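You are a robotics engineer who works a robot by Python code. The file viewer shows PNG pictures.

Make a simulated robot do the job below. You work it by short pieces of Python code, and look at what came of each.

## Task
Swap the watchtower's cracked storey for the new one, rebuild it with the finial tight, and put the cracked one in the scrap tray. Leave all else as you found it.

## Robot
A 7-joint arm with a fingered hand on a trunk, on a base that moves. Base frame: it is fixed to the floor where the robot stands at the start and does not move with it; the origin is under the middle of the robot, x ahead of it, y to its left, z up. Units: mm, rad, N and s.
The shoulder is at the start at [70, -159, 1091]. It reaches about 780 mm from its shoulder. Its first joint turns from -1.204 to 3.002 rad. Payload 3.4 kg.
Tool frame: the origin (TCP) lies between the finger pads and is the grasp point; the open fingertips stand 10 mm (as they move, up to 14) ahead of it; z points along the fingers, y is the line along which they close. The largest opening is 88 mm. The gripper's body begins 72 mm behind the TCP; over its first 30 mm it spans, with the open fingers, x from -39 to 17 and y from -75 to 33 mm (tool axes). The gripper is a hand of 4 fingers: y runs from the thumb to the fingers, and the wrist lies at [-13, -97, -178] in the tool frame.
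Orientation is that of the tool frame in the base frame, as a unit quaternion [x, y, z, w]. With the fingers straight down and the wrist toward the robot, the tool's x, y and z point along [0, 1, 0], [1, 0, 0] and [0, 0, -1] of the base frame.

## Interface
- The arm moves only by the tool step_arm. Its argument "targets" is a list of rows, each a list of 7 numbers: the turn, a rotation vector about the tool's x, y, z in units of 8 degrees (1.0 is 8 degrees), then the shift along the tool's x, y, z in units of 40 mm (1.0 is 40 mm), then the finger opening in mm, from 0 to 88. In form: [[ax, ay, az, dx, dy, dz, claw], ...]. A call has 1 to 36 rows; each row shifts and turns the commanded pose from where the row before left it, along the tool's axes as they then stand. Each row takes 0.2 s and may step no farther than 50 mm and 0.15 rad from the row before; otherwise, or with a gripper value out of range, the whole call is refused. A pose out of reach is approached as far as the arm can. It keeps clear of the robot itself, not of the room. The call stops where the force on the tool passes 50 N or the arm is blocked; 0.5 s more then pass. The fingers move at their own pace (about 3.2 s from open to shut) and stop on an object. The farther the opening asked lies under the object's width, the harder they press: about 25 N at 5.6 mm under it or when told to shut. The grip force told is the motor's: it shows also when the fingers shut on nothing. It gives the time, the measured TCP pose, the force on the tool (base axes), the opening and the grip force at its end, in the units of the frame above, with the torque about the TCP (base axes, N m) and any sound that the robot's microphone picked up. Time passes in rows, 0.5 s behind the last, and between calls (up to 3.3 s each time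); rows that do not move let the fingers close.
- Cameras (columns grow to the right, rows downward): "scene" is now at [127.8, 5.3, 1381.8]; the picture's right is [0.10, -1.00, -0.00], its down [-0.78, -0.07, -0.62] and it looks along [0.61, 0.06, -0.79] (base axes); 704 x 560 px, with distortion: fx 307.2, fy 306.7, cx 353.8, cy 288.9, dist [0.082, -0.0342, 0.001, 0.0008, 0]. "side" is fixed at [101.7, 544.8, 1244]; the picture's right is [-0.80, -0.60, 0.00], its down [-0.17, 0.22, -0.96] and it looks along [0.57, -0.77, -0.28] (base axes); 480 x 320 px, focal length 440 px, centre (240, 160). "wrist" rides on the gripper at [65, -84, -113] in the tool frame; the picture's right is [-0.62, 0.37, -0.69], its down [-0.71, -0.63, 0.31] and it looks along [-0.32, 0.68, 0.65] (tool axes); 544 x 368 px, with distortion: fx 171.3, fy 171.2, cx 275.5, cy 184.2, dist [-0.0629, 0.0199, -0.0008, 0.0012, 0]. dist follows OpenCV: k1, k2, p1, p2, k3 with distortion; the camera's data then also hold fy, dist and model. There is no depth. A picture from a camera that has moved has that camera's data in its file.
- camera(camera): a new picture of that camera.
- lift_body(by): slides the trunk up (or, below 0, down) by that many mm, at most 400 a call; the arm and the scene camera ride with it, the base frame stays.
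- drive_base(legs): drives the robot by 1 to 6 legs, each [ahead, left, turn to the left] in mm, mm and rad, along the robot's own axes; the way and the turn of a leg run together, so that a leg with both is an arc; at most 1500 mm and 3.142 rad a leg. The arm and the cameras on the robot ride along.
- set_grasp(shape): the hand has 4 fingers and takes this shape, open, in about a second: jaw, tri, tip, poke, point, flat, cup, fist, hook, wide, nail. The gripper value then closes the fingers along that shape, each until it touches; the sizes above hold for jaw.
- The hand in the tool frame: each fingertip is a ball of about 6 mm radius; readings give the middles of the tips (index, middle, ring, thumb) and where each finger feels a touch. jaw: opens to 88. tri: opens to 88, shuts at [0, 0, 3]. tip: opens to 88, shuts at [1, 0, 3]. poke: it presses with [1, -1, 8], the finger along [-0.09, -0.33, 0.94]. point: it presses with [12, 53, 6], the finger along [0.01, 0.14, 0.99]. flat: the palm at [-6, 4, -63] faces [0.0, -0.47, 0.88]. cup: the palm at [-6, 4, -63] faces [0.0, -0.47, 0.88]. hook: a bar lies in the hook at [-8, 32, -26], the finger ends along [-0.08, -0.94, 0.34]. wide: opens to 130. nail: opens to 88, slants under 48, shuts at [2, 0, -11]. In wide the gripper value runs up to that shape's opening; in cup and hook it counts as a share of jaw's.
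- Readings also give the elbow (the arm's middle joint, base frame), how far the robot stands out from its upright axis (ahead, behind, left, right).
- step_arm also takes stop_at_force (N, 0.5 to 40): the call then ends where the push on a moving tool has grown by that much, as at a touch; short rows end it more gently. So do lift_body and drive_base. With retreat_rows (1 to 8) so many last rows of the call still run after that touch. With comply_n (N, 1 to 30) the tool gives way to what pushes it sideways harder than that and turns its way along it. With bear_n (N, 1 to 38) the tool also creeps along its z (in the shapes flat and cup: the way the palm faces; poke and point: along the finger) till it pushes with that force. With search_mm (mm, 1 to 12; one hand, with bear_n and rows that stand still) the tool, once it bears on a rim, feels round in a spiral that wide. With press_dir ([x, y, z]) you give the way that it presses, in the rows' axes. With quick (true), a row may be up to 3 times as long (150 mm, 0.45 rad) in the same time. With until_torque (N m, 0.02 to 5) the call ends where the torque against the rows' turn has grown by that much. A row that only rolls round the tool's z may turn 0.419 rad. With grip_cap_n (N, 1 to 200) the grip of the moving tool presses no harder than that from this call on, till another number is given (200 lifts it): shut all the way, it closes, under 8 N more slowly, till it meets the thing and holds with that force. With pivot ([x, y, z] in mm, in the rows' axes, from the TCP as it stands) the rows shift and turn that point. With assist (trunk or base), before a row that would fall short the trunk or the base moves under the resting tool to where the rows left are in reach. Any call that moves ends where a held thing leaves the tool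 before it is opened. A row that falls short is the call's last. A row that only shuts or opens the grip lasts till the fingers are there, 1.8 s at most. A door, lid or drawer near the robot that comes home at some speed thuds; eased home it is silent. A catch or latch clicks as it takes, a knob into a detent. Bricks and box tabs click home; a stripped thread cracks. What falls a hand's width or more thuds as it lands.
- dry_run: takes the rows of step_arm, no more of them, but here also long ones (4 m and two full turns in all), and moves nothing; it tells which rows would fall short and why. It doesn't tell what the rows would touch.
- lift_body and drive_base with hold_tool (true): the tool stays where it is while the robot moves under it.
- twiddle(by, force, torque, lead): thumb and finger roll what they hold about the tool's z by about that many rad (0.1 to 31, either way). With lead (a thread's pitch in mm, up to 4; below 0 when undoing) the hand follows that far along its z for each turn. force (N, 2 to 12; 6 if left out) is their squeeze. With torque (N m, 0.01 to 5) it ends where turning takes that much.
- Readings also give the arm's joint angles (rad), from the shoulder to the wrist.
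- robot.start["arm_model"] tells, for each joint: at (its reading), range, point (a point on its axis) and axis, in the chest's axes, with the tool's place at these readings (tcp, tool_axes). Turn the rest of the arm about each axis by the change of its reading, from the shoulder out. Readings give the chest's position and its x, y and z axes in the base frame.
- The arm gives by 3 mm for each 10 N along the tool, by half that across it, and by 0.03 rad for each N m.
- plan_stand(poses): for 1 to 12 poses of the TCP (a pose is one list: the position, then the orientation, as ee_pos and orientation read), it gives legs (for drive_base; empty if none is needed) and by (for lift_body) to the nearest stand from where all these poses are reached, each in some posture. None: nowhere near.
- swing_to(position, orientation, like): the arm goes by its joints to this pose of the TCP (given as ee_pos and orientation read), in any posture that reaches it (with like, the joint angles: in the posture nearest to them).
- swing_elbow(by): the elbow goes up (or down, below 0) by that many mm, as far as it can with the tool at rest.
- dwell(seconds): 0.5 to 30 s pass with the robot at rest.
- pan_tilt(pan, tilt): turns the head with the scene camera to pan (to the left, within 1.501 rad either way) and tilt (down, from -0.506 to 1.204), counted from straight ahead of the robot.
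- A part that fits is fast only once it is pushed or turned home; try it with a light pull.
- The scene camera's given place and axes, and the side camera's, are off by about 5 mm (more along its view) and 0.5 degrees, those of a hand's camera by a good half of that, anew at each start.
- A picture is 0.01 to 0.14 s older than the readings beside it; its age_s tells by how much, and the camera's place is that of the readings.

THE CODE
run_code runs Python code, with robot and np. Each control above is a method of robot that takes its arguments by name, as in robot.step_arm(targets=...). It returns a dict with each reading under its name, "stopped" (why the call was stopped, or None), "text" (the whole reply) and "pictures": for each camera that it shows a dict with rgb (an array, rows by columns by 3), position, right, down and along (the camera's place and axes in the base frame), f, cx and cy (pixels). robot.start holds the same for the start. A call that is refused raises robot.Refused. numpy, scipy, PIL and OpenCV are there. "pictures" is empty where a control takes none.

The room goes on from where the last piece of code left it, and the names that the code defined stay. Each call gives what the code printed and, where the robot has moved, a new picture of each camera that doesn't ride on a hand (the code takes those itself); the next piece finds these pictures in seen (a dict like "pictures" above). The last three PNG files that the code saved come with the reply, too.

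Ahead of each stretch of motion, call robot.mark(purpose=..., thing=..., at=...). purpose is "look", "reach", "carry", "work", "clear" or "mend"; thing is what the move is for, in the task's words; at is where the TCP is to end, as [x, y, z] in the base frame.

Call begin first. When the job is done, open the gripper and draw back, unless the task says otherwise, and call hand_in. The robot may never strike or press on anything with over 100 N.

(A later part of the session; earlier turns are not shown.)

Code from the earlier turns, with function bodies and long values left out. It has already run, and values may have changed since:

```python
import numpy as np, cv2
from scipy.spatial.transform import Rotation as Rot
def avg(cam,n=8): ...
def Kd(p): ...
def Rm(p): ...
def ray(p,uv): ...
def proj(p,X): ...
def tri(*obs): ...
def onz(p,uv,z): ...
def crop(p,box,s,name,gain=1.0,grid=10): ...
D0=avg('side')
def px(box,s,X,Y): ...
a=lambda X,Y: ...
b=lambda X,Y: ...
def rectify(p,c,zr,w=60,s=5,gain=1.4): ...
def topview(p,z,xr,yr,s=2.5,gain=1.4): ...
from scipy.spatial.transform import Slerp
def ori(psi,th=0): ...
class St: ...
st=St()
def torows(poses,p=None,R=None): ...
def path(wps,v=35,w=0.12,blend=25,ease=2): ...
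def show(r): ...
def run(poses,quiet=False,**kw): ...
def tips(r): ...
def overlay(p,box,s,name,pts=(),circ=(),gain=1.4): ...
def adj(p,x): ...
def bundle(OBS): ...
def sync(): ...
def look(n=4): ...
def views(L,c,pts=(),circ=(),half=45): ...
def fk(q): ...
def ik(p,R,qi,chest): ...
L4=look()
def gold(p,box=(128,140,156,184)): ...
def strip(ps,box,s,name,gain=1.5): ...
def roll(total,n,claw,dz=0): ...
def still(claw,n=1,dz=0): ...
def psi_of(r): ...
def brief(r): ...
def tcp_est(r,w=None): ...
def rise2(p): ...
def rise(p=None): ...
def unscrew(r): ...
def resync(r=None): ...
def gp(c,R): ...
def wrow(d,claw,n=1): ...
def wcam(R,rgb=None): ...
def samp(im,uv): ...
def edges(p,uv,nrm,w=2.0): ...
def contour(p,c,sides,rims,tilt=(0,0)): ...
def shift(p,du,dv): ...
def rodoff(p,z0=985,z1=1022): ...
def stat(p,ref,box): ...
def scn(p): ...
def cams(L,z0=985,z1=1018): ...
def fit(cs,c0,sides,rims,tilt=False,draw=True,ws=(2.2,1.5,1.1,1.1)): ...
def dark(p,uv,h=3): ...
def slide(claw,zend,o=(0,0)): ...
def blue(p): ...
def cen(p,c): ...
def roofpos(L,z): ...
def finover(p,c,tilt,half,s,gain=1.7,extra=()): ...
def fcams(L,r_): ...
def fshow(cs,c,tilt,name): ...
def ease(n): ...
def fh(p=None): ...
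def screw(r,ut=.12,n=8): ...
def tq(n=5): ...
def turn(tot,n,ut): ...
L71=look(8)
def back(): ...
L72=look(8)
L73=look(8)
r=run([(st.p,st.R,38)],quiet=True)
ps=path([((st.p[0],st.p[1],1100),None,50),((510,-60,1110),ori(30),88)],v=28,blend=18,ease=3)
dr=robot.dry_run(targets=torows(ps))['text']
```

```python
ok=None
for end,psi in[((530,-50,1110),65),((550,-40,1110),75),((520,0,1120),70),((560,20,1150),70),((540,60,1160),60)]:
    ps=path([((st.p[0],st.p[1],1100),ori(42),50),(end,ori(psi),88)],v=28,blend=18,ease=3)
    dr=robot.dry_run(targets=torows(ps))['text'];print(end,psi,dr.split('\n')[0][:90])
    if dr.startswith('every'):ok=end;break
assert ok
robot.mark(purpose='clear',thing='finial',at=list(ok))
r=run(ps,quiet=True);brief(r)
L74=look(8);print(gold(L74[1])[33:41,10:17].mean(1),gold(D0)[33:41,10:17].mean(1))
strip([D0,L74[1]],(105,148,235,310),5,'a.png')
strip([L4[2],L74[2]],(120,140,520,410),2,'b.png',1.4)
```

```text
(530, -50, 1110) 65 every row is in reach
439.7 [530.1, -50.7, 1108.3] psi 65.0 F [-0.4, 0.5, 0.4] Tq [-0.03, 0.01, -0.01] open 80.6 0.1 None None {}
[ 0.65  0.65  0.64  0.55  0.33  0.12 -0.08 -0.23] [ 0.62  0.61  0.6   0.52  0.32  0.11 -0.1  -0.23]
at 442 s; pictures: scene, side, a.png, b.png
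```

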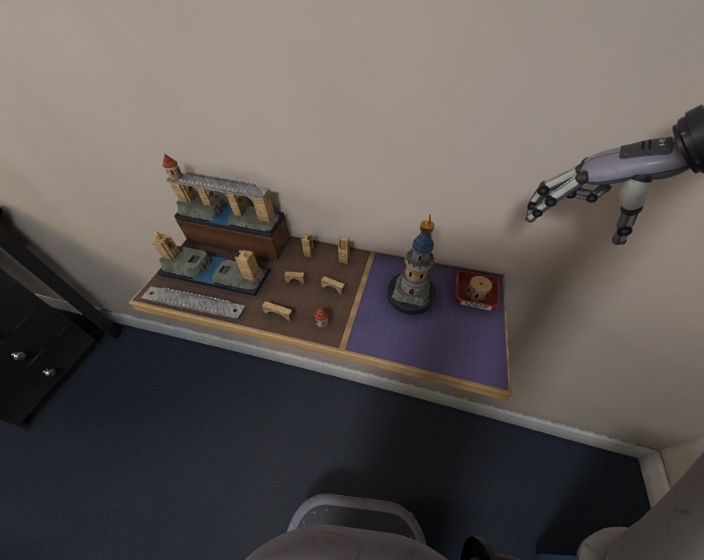

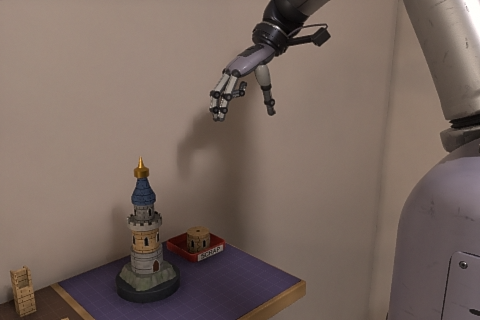

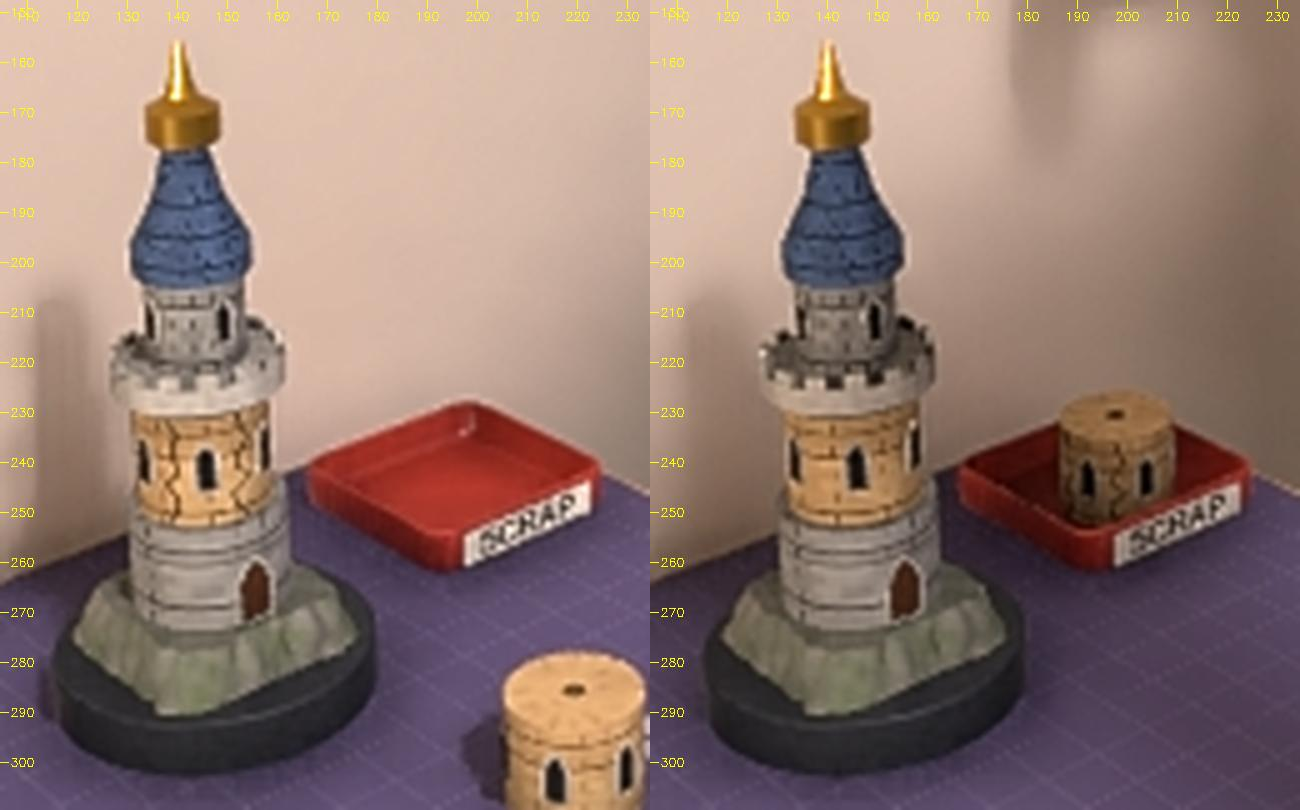

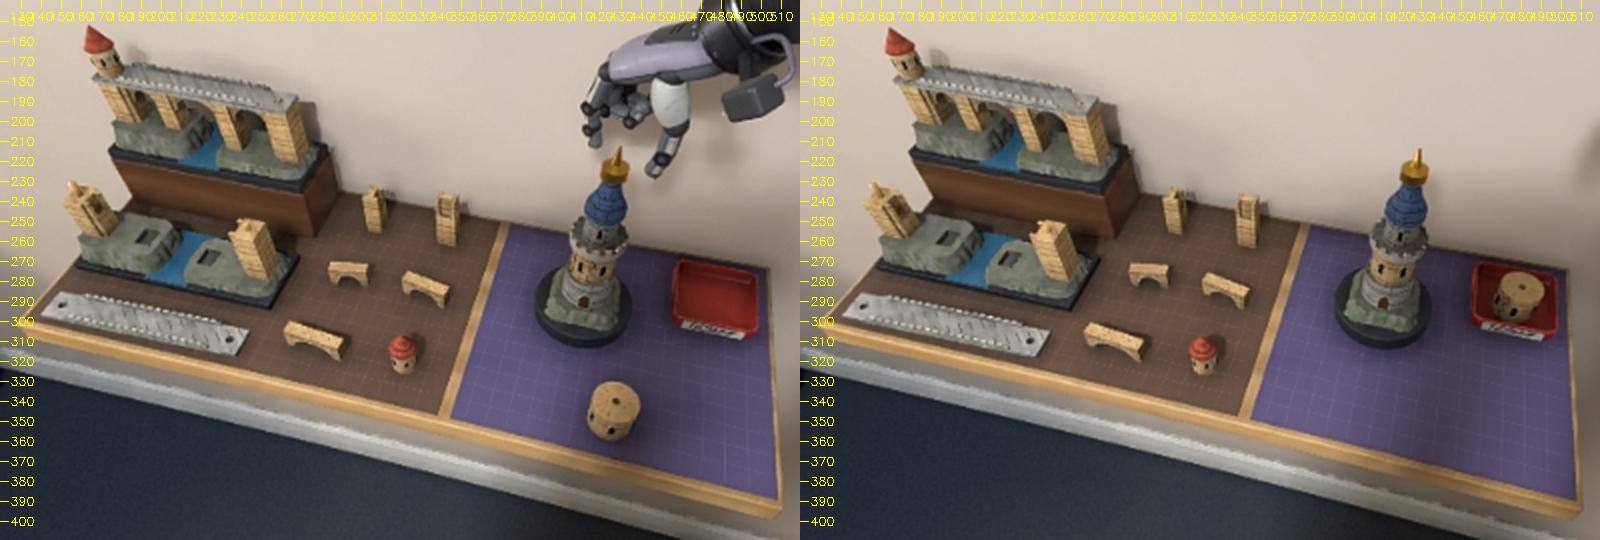

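Request:
hand_in()

```text
Handed in.
```

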